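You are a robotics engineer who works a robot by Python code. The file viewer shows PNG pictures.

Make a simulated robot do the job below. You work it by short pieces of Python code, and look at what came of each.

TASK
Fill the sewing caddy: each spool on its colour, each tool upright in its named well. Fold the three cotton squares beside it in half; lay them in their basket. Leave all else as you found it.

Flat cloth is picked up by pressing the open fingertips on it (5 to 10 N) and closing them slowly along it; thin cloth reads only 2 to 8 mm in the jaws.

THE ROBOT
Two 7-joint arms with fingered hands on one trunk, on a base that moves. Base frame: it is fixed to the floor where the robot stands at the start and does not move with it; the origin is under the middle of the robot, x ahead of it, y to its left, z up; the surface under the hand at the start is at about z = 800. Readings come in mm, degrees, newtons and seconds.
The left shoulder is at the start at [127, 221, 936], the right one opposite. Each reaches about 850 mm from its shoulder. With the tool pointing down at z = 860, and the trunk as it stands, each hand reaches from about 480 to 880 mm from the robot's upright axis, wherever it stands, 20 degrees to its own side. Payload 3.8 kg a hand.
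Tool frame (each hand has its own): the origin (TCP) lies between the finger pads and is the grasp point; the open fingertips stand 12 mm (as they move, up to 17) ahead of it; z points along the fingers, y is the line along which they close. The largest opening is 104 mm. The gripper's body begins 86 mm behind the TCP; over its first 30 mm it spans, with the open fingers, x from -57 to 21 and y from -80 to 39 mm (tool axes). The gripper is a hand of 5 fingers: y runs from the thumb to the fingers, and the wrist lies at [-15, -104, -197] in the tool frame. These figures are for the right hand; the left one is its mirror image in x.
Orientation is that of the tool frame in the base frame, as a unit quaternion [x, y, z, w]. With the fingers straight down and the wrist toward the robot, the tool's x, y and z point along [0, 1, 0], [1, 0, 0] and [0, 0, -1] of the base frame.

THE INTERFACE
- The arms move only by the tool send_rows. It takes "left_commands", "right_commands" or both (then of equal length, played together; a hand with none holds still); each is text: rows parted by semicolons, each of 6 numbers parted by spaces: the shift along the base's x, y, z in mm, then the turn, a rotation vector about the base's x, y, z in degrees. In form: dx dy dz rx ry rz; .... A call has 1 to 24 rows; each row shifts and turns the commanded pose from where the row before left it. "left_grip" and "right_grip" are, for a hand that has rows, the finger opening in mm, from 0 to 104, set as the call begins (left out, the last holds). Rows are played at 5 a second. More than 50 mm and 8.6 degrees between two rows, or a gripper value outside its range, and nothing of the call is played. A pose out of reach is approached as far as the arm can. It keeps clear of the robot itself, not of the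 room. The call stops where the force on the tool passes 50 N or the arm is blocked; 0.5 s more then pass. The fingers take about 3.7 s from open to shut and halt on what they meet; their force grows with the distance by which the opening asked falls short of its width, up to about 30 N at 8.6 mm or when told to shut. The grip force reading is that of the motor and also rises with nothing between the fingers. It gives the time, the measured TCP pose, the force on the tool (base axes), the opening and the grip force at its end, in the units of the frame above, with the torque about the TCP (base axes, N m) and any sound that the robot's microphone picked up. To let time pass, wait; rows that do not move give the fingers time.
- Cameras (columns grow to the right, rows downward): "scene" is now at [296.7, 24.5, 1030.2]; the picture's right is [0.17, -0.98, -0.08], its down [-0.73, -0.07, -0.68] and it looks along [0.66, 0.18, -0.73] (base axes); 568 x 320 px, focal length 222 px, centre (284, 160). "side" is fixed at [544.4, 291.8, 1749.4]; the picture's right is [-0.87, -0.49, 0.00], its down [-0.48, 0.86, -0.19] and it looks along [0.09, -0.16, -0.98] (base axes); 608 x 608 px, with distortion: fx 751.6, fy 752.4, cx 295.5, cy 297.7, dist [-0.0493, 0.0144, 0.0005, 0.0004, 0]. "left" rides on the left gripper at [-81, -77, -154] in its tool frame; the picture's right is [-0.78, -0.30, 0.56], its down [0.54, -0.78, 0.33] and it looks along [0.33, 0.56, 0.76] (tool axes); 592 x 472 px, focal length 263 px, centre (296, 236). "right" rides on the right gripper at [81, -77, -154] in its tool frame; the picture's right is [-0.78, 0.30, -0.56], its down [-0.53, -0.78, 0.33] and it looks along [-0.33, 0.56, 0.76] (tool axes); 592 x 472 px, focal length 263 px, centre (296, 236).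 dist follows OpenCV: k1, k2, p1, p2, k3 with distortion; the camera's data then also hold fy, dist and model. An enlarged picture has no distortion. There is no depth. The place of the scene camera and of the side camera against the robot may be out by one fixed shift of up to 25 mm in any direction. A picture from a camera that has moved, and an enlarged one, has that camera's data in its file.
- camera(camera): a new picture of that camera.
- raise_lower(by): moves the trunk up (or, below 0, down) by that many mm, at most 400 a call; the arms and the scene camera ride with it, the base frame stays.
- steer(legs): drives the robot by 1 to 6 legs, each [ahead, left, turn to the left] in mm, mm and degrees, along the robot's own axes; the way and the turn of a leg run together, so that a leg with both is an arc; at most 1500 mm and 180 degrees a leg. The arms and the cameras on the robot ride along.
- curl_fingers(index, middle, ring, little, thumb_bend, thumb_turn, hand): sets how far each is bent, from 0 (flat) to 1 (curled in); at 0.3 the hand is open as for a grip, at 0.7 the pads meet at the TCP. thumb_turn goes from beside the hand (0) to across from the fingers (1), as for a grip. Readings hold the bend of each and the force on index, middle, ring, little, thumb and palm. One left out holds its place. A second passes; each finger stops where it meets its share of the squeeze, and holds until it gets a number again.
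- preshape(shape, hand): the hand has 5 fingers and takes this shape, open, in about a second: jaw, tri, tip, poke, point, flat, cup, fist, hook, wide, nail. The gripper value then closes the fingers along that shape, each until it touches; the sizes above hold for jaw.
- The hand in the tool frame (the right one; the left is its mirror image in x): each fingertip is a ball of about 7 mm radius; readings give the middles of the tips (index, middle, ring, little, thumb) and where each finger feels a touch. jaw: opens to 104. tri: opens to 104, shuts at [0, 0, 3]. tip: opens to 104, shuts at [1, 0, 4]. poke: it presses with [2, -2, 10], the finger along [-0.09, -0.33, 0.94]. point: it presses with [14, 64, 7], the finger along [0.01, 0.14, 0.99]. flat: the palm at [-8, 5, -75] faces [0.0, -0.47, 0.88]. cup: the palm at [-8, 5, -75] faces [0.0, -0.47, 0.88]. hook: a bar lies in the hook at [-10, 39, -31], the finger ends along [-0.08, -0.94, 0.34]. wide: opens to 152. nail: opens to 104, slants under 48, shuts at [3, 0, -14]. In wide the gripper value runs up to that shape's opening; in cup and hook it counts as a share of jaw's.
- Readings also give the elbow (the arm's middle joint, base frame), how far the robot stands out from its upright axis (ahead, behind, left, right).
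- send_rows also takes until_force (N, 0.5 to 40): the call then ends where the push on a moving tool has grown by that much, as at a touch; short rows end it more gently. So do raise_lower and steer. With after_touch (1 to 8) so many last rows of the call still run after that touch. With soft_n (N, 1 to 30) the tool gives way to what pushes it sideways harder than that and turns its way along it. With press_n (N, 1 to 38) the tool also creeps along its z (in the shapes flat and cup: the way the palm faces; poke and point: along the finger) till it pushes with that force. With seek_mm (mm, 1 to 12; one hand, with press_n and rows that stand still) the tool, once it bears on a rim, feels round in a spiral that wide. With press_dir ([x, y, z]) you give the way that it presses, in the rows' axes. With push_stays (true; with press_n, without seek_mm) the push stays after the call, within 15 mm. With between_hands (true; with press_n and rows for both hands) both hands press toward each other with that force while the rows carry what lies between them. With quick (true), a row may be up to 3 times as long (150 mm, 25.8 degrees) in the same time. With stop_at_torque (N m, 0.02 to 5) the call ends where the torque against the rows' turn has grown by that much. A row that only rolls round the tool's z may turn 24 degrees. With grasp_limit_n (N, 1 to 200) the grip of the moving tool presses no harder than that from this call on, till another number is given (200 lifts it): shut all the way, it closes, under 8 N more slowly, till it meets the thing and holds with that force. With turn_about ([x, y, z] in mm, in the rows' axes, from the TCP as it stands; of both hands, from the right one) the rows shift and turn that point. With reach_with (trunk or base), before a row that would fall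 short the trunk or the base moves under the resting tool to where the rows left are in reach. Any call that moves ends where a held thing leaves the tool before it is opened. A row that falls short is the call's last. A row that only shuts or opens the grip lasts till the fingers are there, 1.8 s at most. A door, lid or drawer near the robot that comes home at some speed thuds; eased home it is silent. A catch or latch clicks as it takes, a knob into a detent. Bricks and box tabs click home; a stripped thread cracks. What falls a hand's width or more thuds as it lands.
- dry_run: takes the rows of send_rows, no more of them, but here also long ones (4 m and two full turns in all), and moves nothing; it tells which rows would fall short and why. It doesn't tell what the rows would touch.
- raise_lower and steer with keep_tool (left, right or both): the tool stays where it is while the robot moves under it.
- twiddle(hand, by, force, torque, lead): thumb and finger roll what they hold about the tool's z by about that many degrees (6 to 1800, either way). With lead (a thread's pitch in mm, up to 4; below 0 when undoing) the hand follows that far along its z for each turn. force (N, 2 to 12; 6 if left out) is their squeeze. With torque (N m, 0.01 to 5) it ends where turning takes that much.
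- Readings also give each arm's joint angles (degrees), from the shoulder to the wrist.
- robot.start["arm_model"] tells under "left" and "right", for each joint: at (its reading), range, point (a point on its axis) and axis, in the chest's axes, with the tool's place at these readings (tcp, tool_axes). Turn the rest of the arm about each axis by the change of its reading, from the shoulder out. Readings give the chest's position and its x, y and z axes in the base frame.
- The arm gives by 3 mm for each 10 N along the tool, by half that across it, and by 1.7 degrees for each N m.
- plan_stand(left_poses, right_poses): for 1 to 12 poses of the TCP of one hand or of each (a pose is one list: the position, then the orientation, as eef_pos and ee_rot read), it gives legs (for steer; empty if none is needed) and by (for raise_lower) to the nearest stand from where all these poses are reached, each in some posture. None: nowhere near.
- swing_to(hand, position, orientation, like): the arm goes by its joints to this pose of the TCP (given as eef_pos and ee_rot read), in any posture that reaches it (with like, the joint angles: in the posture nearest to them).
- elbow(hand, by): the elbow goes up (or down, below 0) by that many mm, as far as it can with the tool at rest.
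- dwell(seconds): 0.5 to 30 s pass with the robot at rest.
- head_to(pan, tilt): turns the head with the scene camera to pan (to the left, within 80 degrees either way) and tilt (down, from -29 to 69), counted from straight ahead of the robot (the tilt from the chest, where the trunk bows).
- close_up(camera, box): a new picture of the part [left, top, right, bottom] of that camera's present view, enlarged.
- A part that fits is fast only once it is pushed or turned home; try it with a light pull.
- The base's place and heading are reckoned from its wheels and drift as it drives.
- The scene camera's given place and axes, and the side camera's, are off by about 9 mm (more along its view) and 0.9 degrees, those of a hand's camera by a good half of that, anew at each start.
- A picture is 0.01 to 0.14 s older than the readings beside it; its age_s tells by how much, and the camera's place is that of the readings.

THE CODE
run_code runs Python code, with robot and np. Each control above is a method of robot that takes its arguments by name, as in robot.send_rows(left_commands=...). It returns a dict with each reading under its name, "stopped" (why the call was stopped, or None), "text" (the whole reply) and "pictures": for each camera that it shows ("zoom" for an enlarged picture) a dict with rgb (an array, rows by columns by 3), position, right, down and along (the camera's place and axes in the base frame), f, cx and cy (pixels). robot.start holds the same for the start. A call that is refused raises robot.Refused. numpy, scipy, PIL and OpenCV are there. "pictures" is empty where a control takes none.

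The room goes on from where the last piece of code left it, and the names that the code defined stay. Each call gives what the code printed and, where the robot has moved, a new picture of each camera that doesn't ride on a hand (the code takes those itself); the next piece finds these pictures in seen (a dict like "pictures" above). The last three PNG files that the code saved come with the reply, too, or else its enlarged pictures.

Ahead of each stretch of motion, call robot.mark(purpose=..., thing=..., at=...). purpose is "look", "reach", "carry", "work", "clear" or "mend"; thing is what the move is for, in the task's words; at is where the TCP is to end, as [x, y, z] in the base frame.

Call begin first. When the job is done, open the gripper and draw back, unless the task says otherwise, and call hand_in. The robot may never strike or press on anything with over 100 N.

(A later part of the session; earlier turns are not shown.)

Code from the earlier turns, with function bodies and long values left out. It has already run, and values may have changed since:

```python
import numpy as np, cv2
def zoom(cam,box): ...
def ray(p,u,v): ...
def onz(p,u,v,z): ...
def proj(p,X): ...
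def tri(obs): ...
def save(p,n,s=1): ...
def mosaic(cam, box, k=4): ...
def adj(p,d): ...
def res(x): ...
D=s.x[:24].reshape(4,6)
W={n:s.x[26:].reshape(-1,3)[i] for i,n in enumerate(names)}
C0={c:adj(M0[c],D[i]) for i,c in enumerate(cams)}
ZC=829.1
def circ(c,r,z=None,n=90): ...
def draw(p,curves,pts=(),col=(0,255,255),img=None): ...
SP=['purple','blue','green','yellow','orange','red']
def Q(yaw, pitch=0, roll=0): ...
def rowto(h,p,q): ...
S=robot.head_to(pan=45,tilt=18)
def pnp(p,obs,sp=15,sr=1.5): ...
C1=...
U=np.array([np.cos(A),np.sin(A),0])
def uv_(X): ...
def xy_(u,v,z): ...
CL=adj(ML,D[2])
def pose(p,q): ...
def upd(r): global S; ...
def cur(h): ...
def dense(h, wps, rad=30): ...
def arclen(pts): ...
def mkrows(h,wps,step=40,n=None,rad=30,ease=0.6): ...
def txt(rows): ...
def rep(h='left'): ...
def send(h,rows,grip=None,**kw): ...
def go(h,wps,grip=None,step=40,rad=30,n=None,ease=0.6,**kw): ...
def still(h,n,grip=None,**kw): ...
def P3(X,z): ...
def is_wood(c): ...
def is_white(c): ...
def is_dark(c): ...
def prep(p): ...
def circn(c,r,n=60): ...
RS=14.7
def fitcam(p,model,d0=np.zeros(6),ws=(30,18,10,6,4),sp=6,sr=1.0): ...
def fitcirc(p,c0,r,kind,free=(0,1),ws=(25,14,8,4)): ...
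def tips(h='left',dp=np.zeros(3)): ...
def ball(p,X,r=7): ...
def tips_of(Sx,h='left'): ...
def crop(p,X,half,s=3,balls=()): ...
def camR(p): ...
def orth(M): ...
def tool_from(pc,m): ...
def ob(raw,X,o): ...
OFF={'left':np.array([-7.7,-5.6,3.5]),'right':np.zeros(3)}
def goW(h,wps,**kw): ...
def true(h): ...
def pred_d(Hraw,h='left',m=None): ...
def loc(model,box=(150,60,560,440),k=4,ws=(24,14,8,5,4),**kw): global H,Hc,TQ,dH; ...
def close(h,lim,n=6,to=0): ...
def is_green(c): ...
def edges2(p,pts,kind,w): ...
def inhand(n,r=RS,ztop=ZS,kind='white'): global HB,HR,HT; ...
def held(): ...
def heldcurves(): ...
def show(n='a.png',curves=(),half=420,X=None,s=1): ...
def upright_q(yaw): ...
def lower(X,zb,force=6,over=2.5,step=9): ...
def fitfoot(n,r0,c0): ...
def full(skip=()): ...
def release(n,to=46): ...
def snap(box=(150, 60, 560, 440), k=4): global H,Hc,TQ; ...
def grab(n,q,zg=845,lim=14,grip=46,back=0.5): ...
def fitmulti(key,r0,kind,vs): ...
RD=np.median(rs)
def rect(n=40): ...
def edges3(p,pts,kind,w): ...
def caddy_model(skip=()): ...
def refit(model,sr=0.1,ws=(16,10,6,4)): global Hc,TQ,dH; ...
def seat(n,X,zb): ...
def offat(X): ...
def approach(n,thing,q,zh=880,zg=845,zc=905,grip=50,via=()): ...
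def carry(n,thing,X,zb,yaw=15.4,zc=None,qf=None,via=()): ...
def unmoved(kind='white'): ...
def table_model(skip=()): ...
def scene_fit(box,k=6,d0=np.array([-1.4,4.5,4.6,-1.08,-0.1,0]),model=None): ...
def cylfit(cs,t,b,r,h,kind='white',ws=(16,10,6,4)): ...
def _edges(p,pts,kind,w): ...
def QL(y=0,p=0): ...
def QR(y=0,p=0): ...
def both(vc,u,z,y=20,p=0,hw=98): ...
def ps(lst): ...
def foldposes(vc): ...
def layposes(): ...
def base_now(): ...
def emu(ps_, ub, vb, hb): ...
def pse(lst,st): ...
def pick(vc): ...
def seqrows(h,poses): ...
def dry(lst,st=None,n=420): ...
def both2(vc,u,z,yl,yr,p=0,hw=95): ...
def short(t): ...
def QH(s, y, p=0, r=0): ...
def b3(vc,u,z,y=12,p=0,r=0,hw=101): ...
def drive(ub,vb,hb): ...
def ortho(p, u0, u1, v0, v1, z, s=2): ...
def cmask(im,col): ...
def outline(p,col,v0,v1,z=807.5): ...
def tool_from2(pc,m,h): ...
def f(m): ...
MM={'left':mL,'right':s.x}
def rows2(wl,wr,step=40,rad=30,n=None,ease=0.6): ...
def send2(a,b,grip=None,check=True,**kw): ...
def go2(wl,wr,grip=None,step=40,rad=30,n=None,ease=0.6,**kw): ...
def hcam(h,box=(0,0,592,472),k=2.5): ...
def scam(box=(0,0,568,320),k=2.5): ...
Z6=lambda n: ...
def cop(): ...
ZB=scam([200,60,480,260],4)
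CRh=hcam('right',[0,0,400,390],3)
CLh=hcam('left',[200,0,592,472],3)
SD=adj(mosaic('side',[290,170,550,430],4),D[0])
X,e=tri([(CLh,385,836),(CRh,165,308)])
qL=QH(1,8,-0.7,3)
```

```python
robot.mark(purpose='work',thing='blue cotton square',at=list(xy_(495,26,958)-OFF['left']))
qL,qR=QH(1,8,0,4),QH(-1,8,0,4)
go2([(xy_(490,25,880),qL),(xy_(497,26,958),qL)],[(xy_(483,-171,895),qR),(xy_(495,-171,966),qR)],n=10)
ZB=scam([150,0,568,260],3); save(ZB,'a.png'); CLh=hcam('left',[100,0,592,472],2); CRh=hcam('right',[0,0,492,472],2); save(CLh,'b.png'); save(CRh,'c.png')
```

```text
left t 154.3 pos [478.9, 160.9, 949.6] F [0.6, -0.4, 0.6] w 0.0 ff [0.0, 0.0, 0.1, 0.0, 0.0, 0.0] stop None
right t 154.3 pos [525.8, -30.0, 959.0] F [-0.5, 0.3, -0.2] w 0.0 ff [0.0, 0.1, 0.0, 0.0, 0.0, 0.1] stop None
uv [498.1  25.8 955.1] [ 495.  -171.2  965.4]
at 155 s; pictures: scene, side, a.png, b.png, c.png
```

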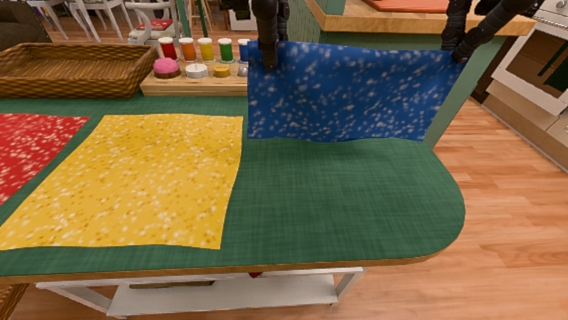

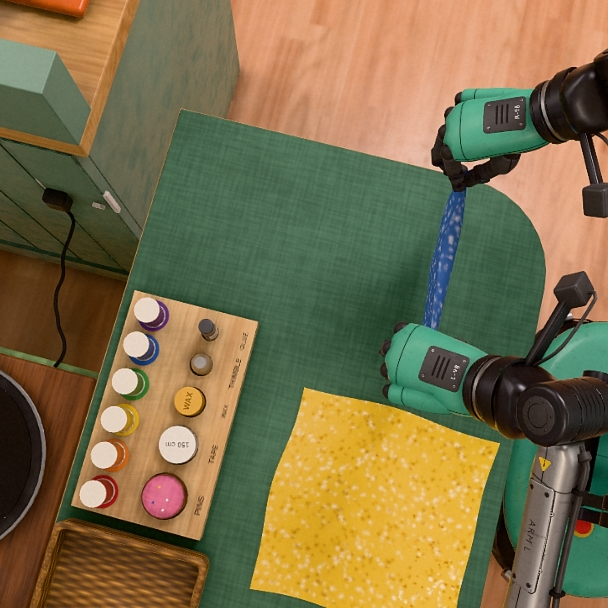

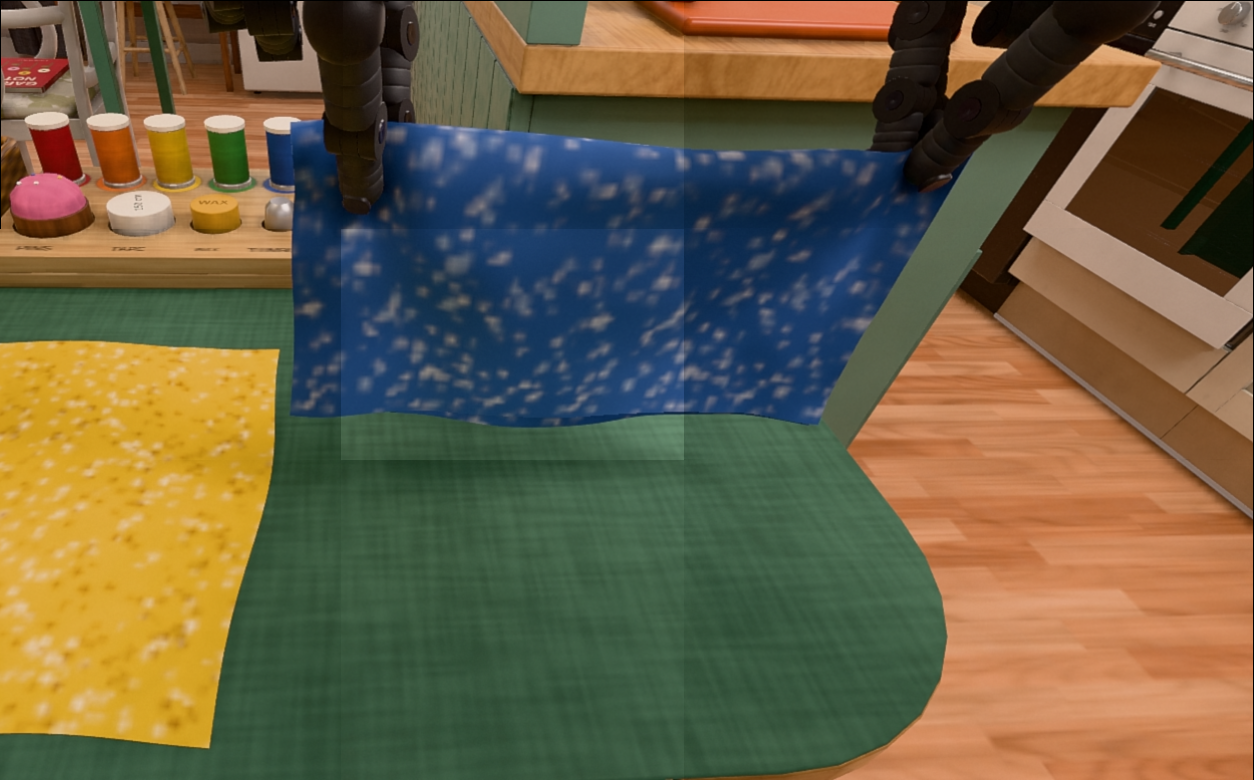

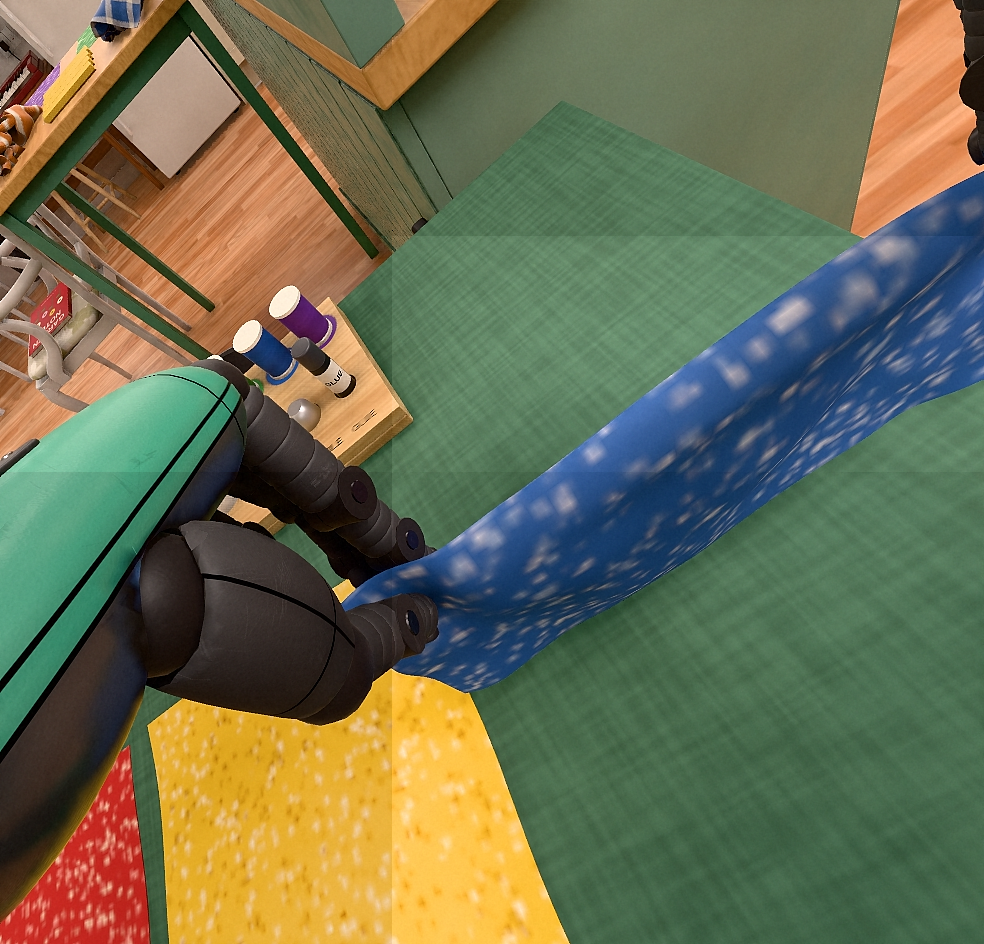

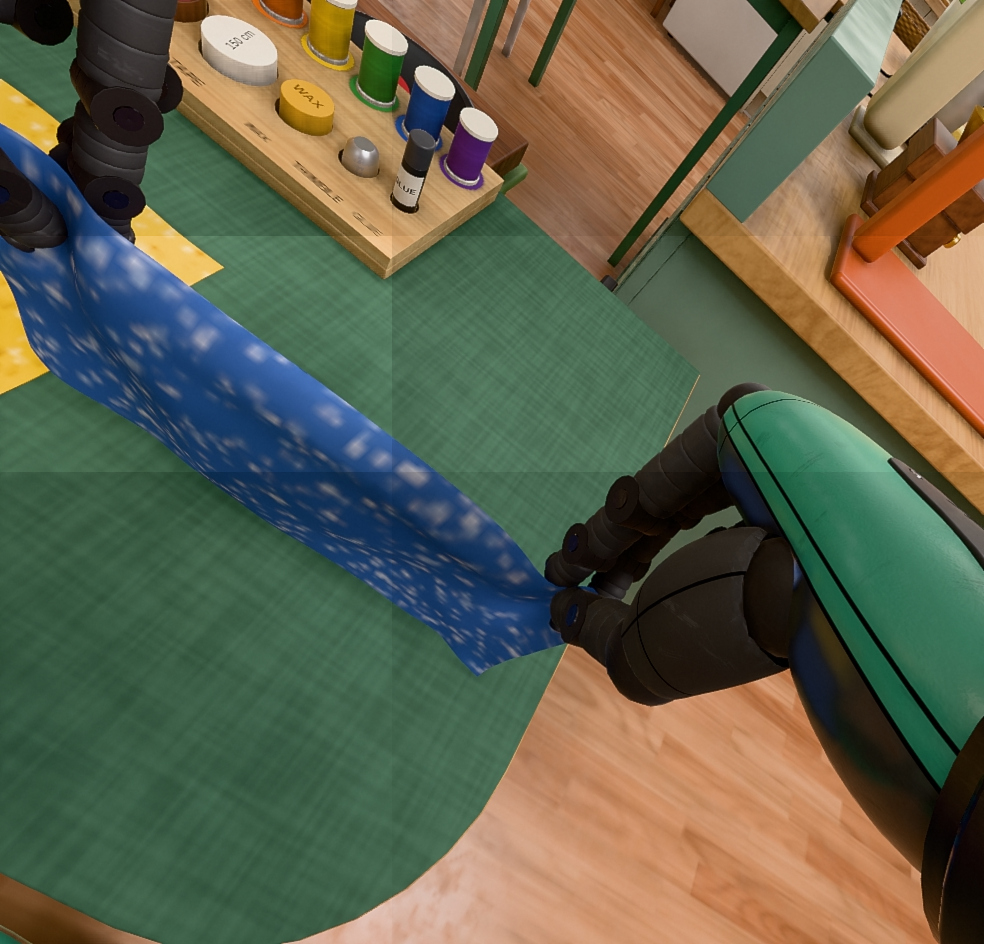

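```python
def b4(vc,u,z,p=0,hw=98): return b3(vc,u,z,8,p,4,hw)
for st in [(-25,300,5),(-10,300,0),(-15,320,3),(0,320,0),(-25,340,0),(-10,340,3),(-15,310,8)]:
    print(st)
    print('  lay',short(dry([b4(300,560,975),b4(442,680,985,10),b4(442,700,930,10),b4(442,800,840,10),b4(442,800,900,16)],st)))
    print('  yellow',short(dry([b4(300,560,975),b4(205,520,900),b4(205,480,812),b4(205,500,960)],st)))
    print('  red',short(dry([b4(300,560,975),b4(473,520,900),b4(473,480,812),b4(473,500,960)],st)))
```

```text
(-25, 300, 5)
  lay every row is in reach
  yellow every row is in reach
  red every row is in reach
(-10, 300, 0)
  lay every row is in reach
  yellow every row is in reach
  red every row is in reach
(-15, 320, 3)
  lay every row is in reach
  yellow every row is in reach
  red every row is in reach
(0, 320, 0)
  lay every row is in reach
  yellow every row is in reach
  red every row is in reach
(-25, 340, 0)
  lay every row is in reach
  yellow every row is in reach
  red every row is in reach
(-10, 340, 3)
  lay every row is in reach
  yellow every row is in reach
  red every row is in reach
(-15, 310, 8)
  lay every row is in reach
  yellow every row is in reach
  red every row is in reach
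at 155 s; pictures: scene, side
```

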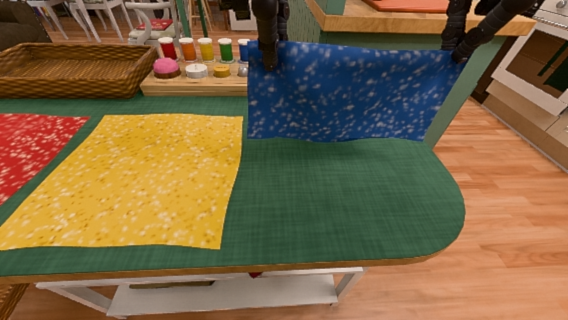

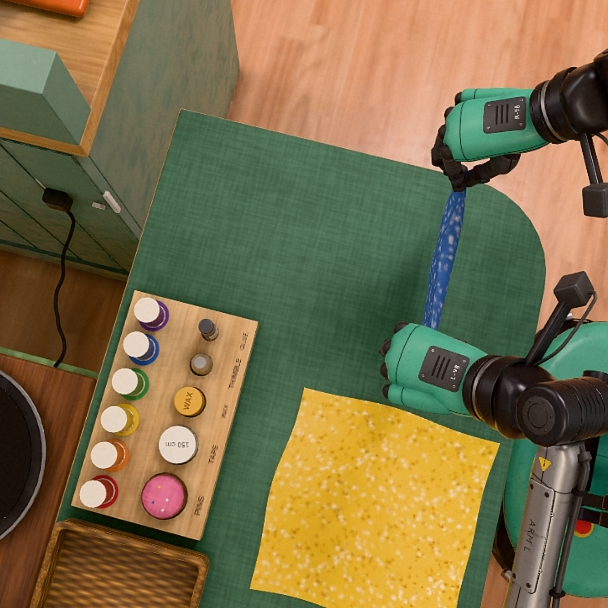

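```python
robot.mark(purpose='carry',thing='blue cotton square',at=list(xy_(783,540,842)-OFF['left']))
drive(-15,310,3); rep('left'); rep('right'); print(uv_(true('left')),uv_(true('right')))
ZB=mosaic('scene',[0,0,568,320],2.6); save(ZB,'a.png'); CLh=hcam('left',[0,0,592,472],2); CRh=hcam('right',[0,0,492,472],2); save(CLh,'b.png'); save(CRh,'c.png')
```

```text
base [-12.  313.5   0. ] 2.799999999999999 None 157.2
left t 157.2 pos [432.4, 476.0, 950.1] F [0.3, -0.2, 0.4] w 0.0 ff [0.1, 0.0, 0.1, 0.0, 0.0, 0.0] stop None
right t 157.2 pos [491.0, 288.4, 959.4] F [-0.2, 0.0, -0.3] w 0.0 ff [0.1, 0.0, 0.0, 0.1, 0.0, 0.0] stop None
[537.  342.  955.6] [546.  145.  965.8]
at 158 s; pictures: scene, side, a.png, b.png, c.png
```

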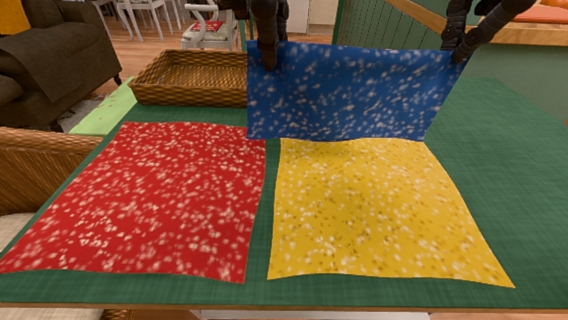

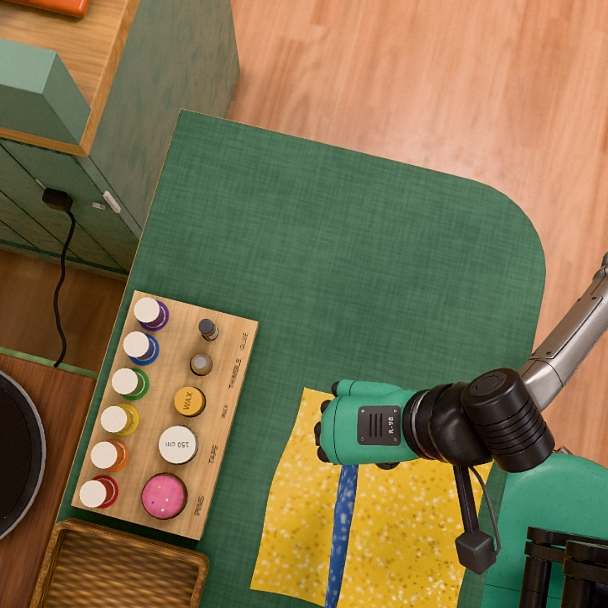

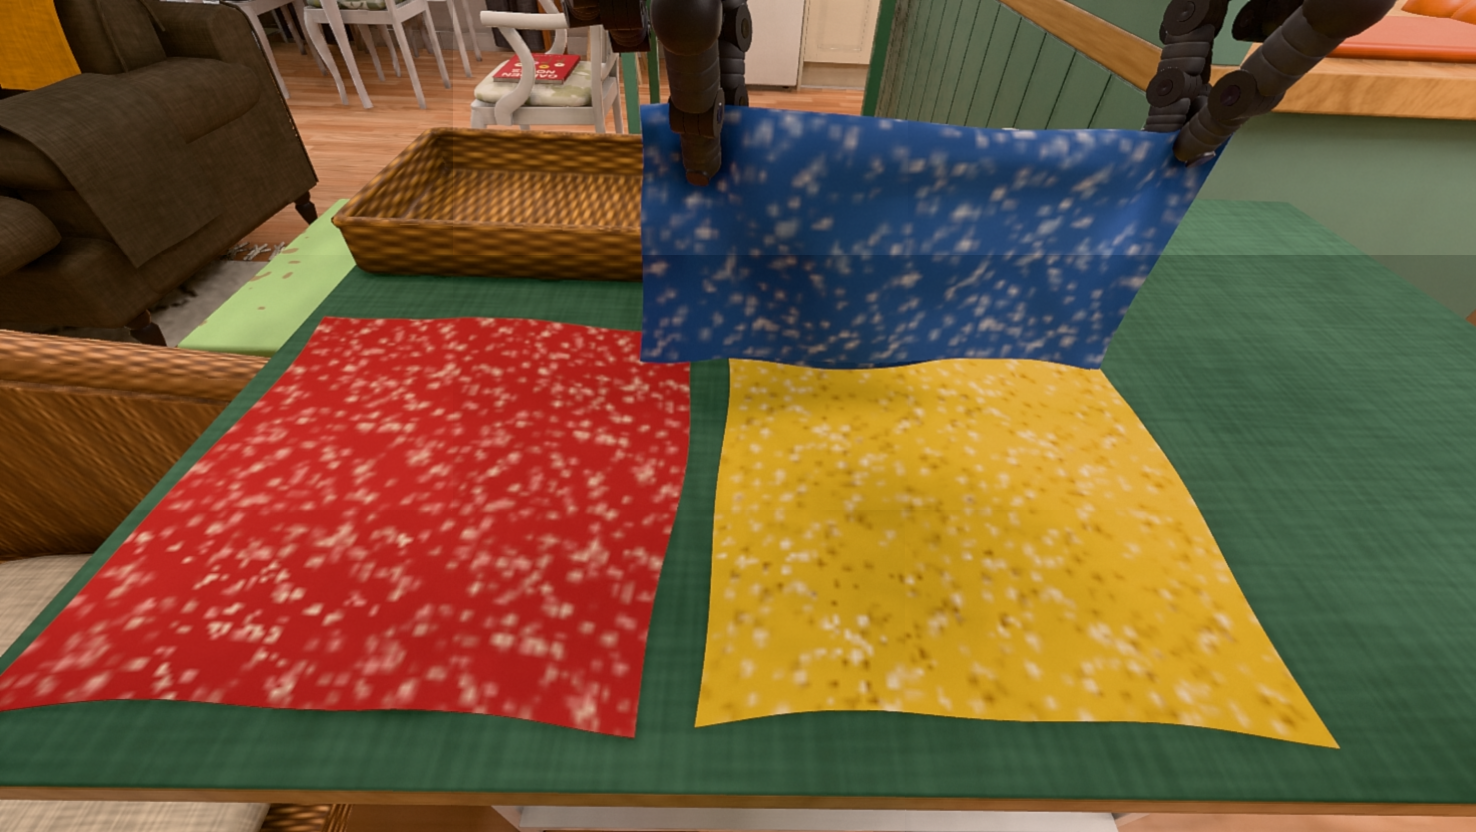

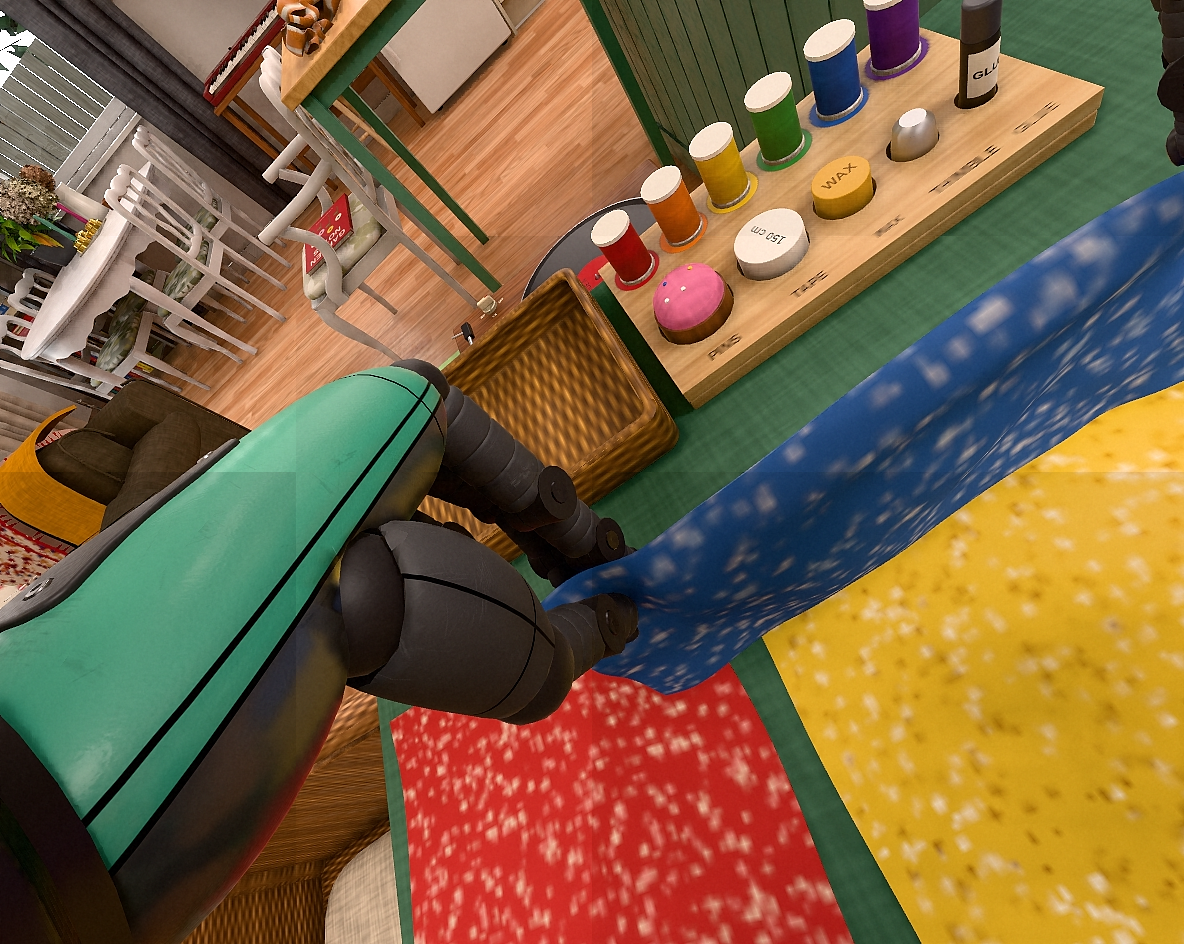

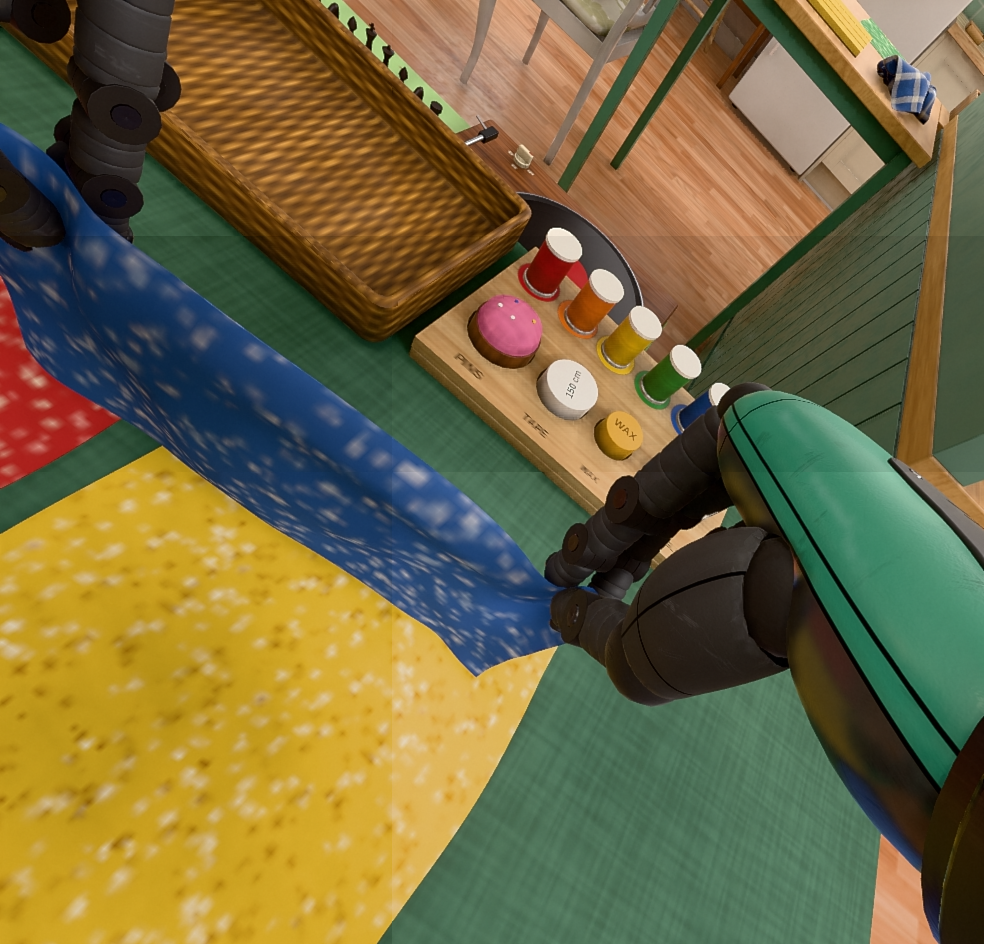

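```python
def caddy2(): return [(circn(W['d_'+n],RD),'disc') for n in SP]+[(rect(),'rim')]+[(circn(P3(W['d_'+n],ZC+45.3),RS,40),'white') for n in SP]
def reg(h,p,obs=(),edge=True):
    q=p
    if obs:
        q,d,e=pnp(p,obs,sp=3,sr=0.25); print(h,'pnp',d,e.T)
    if edge: q,d=fitcam(q,caddy2(),np.zeros(6),ws=(8,5,4),sp=1.5,sr=0.15)
    pos,qq=tool_from2(q,MM[h],h); OFF[h]=pos-cur(h)[0]; print(h,'offset',OFF[h],np.degrees((qq*cur(h)[1].inv()).as_rotvec()).round(2)); return q
CL2=reg('left',CLh,[('cNR',(1105,87)),('cNL',(686,397)),('cFL',(598,271)),('yFL',(762,636)),('rFL',(391,720))])
CR2=reg('right',CRh,[('cNL',(413,338)),('yFL',(163,447))])
ZB2,dS,e=pnp(ZB,[('yNL',(695,727)),('yNR',(1340,748)),('rNR',(635,738)),('rFL',(323,317)),('tFR',(1286,202))],sp=10,sr=1); print(dS,e.T)
def box3(u0,u1,v0,v1,z): return np.array([xy_(u0,v0,z),xy_(u1,v0,z),xy_(u1,v1,z),xy_(u0,v1,z),xy_(u0,v0,z)])
cv_=[box3(657,832,290,597,852),box3(672,817,306,580,812)]
save(draw(CL2,cv_)[230:600,380:760],'a.png',2.6); save(draw(CR2,cv_)[0:380,0:580],'b.png',2); save(draw(ZB2,cv_)[90:320,300:700],'c.png',3)
```

```text
left pnp [ 0.9 -3.3 -0.   0.   0.2  0. ] [[   0.4    0.3    0.3  -66.6    0.3]
 [   0.5   -2.4    0.6 -109.3    7.7]]
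fitcam d [-0.39, -1.29, -0.45, -0.07, 0.03, 0.24] n 549 inl 464 med 0.49
left offset [-5.9 -8.2  4.8] [-0.1  0.2  0.3]
right pnp [  83.5   64.9 -111.5    0.1    0.    -0.3] [[-0.3  0.2]
 [43.6 -2.9]]
fitcam d [-3.12, 0.31, 0.24, 0.01, -0.01, 0.01] n 30 inl 12 med 1.86
right offset [  77.1   61.4 -105. ] [ 0.1  0.  -0.3]
[-2.3  1.8  7.7 -1.1  0.7  0. ] [[ 2.4 -0.2 -1.1 -0.7  2.1]
 [ 0.2 -0.8 -0.1  0.5  1. ]]
at 158 s; pictures: a.png, b.png, c.png
```

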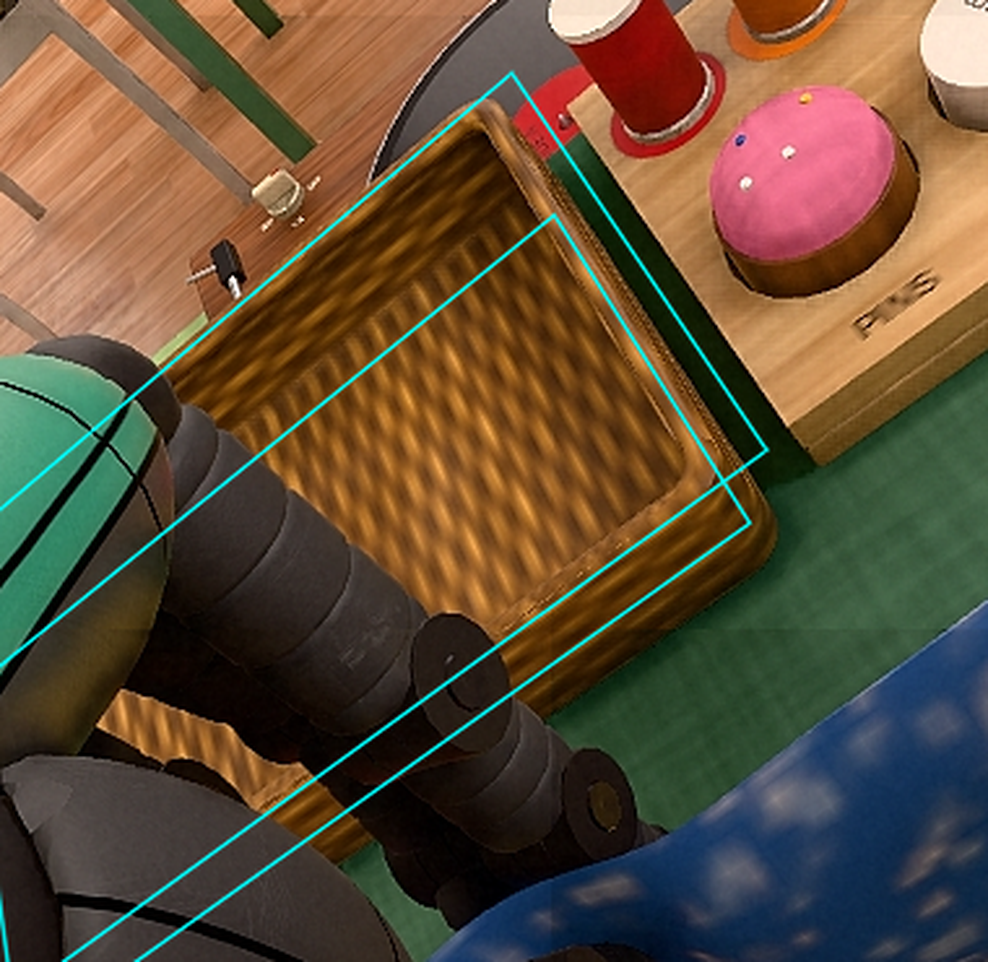

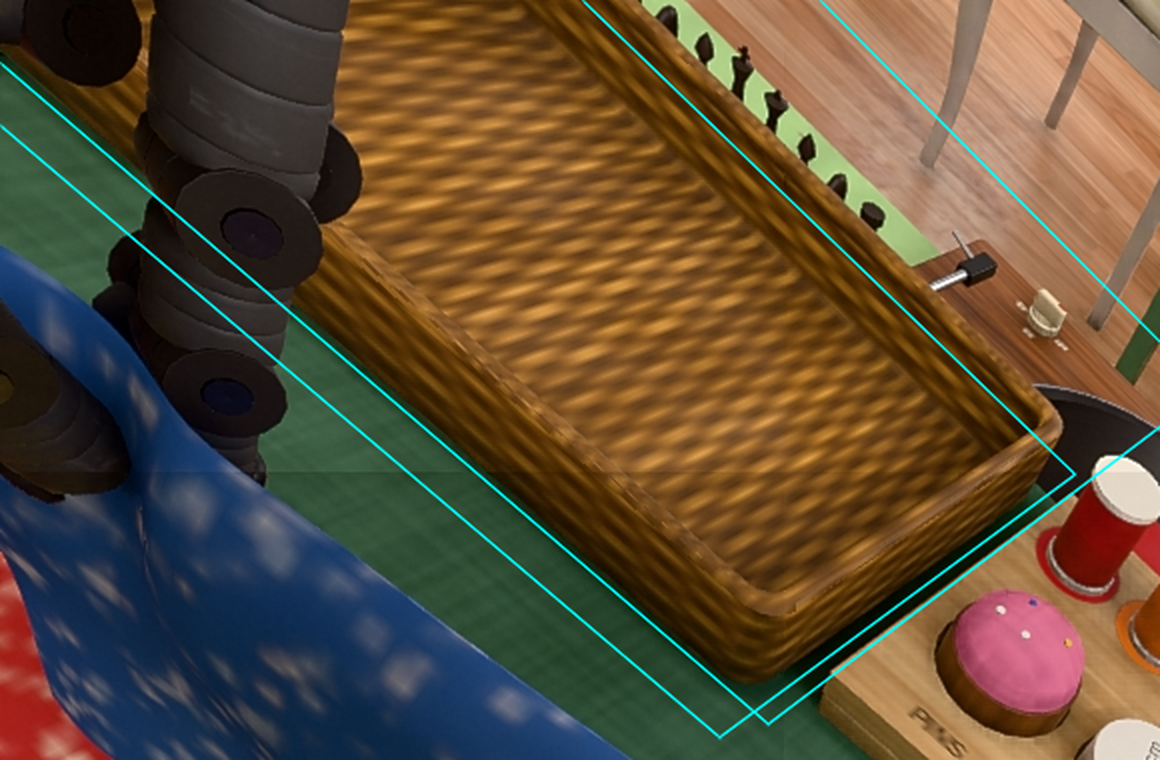

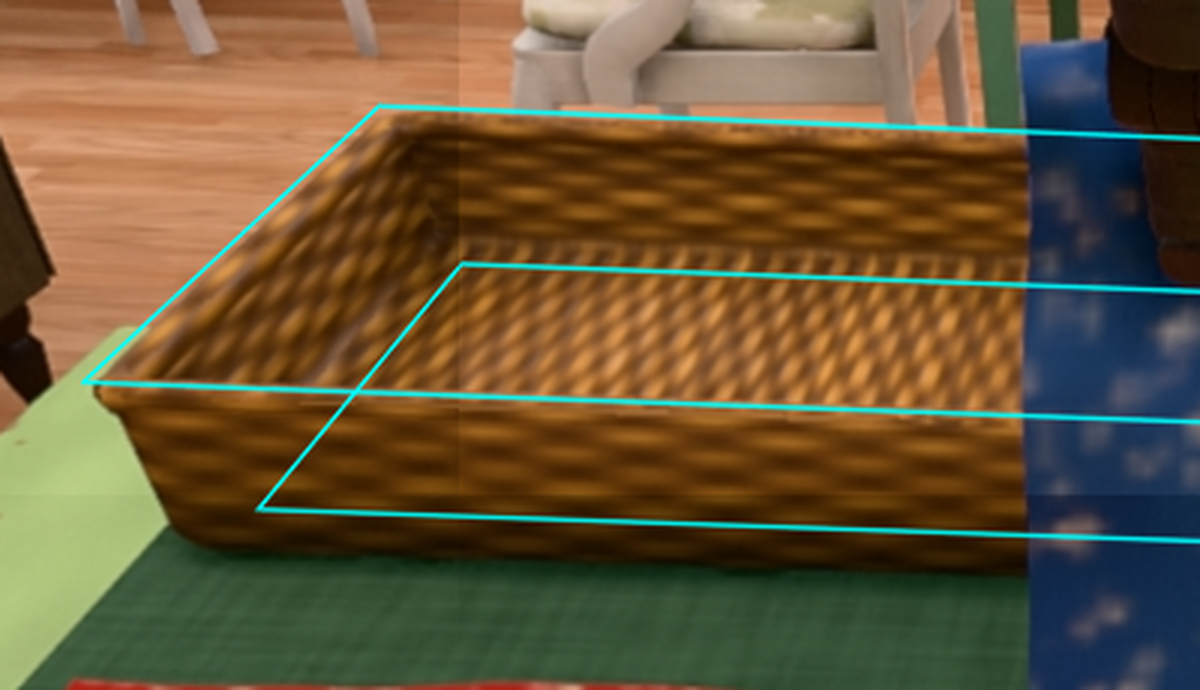

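```python
CR2=reg('right',adj(CRh,np.array([-0.4,-4.5,0,0,0,0])))
def P(c,a,b): return (c,a,b)
X,e=tri([(CL2,380+478/2.6,230+105/2.6),(CR2,1055/2,418/2),(C0['side'],45,1297)]); print('far right rim',uv_(X),e)
X,e=tri([(CL2,380+718/2.6,230+478/2.6),(CR2,775/2,612/2),(C0['side'],465,1412)]); print('near right rim',uv_(X),e)
X,e=tri([(ZB2,300+100/3,90+392/3),(C1,501,316),(CL,176,538)]); print('near left rim',uv_(X),e)
cv_=[box3(657,833,292,597,848),box3(667,824,302,587,848),box3(674,822,308,581,812)]
save(draw(CL2,cv_)[230:600,380:760],'a.png',2.2); save(draw(CR2,cv_)[0:380,0:580],'b.png',1.7); save(draw(C0['side'],cv_)[1250:,:560],'c.png',1.8)
```

```text
fitcam d [-1.26, -3.39, 2.76, 0.03, 0.04, -0.15] n 432 inl 332 med 0.49
right offset [ -5.  -11.7   9.1] [ 0.   0.  -0.1]
far right rim [826.2 300.8 854.4] [2.587891912353824, 1.8182122071983786, 4.370268332170711]
near right rim [662.3 301.  849.2] [2.4386581048818656, 1.921861128140225, 2.831281163712734]
near left rim [666.5 600.3 844.6] [0.46334937886974376, 1.3993952960822371, 0.977653398383991]
at 158 s; pictures: a.png, b.png, c.png
```

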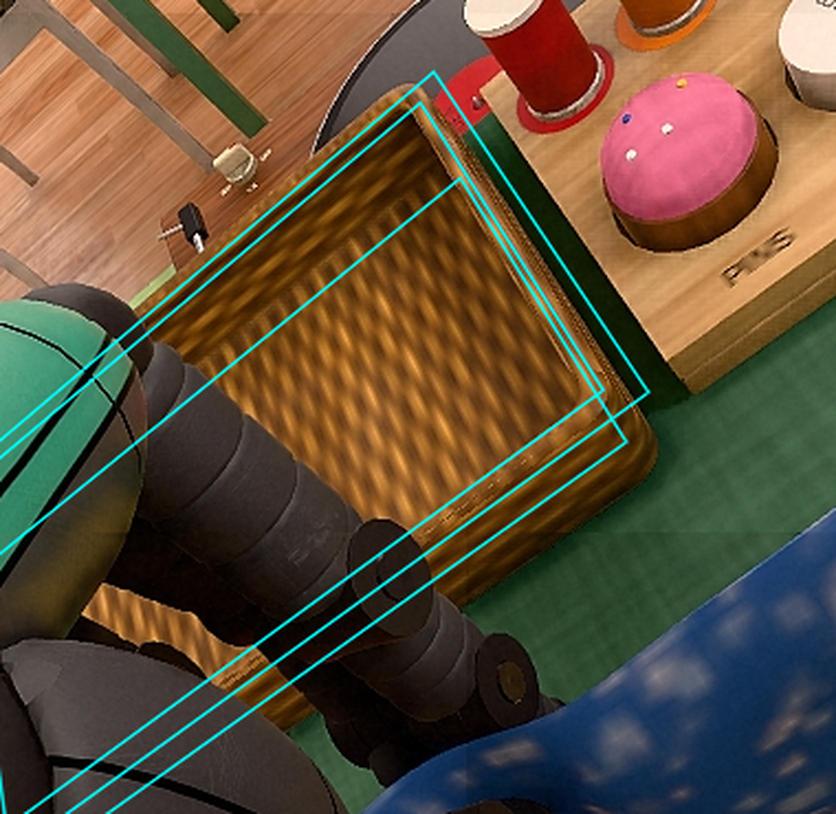

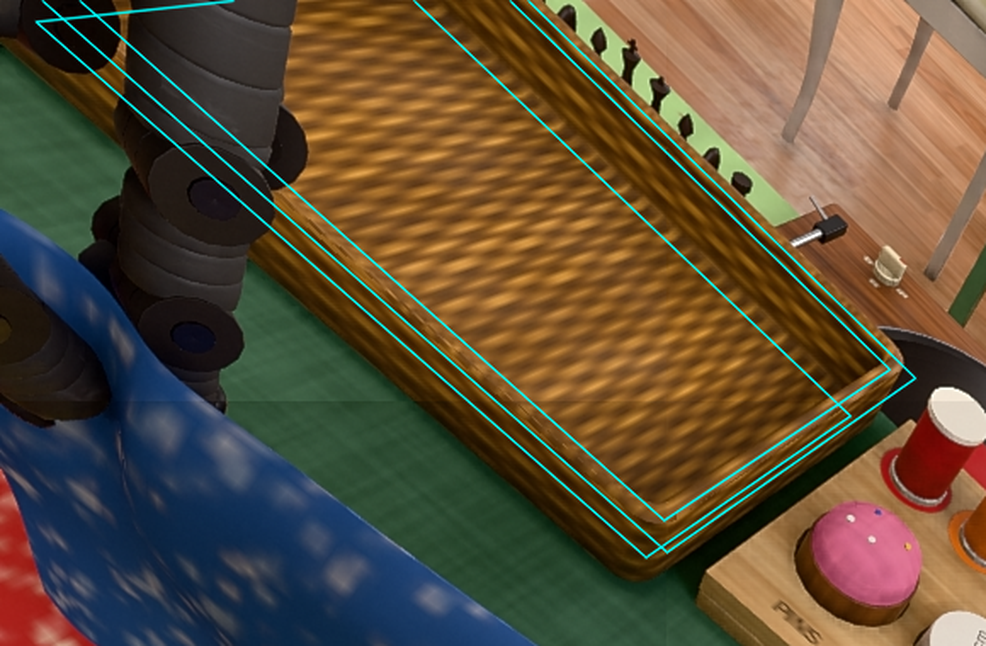

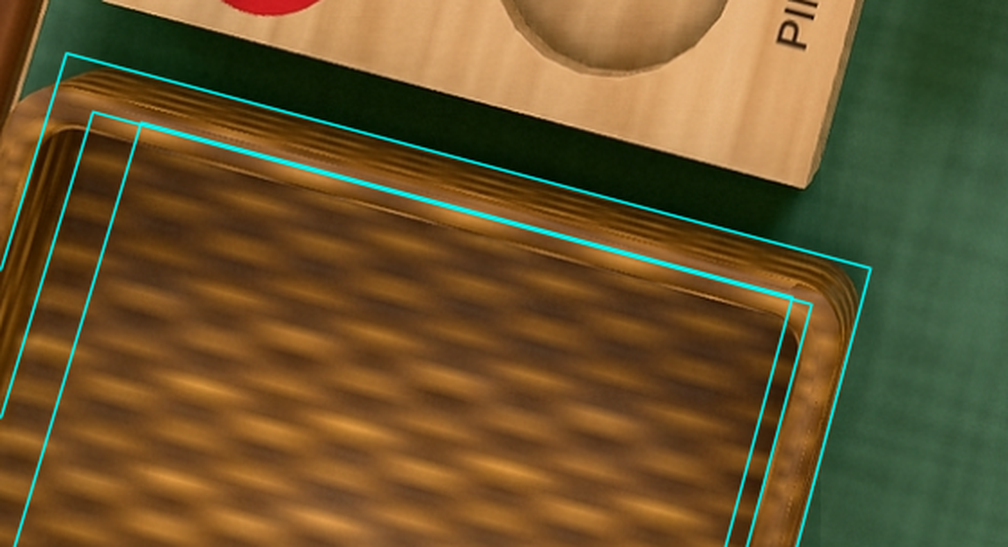

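```python
def onu(p,px,u):
    d=ray(p,*px); return uv_(p['position']+d*(u-p['position']@U)/(d@U))
print('hem corners',onu(ZB2,(640,360),531),onu(ZB2,(1102,369),540),'top',onu(ZB2,(641,104),531),onu(ZB2,(1228,143),540),uv_(true('left')),uv_(true('right')))
VL,VR=546.5,349.5
qL,qR=QH(1,8,6,4),QH(-1,8,6,4)
go2([(xy_(600,VL-25,972),qL),(xy_(660,VL,973),qL),(xy_(694,VL,968),qL)],[(xy_(600,VR-25,982),qR),(xy_(660,VR,983),qR),(xy_(694,VR,978),qR)],step=30,rad=50)
ZB=scam([100,0,400,200],4); save(draw(ZB,cv_[1:]),'a.png'); CLh=hcam('left',[100,0,592,472],2); CRh=hcam('right',[0,0,492,472],2); save(draw(CLh,cv_[1:]),'b.png'); save(draw(CRh,cv_[1:]),'c.png')
```

```text
hem corners [531.  372.  840.2] [540.  108.8 836.1] top [531.  360.9 969.5] [540.  116.2 961. ] [535.4 337.8 954.9] [542.1 137.7 968.5]
left t 160.7 pos [529.6, 719.1, 963.4] F [0.0, -0.6, 0.3] w 0.0 ff [0.0, 0.0, 0.0, 0.1, 0.1, 0.0] stop None
right t 160.7 pos [581.2, 532.8, 968.6] F [-0.2, 0.2, -0.2] w 0.0 ff [0.1, 0.1, 0.0, 0.0, 0.1, 0.0] stop None
uv [693.7 546.3 968.2] [693.9 349.4 977.7]
at 162 s; pictures: scene, side, a.png, b.png, c.png
```

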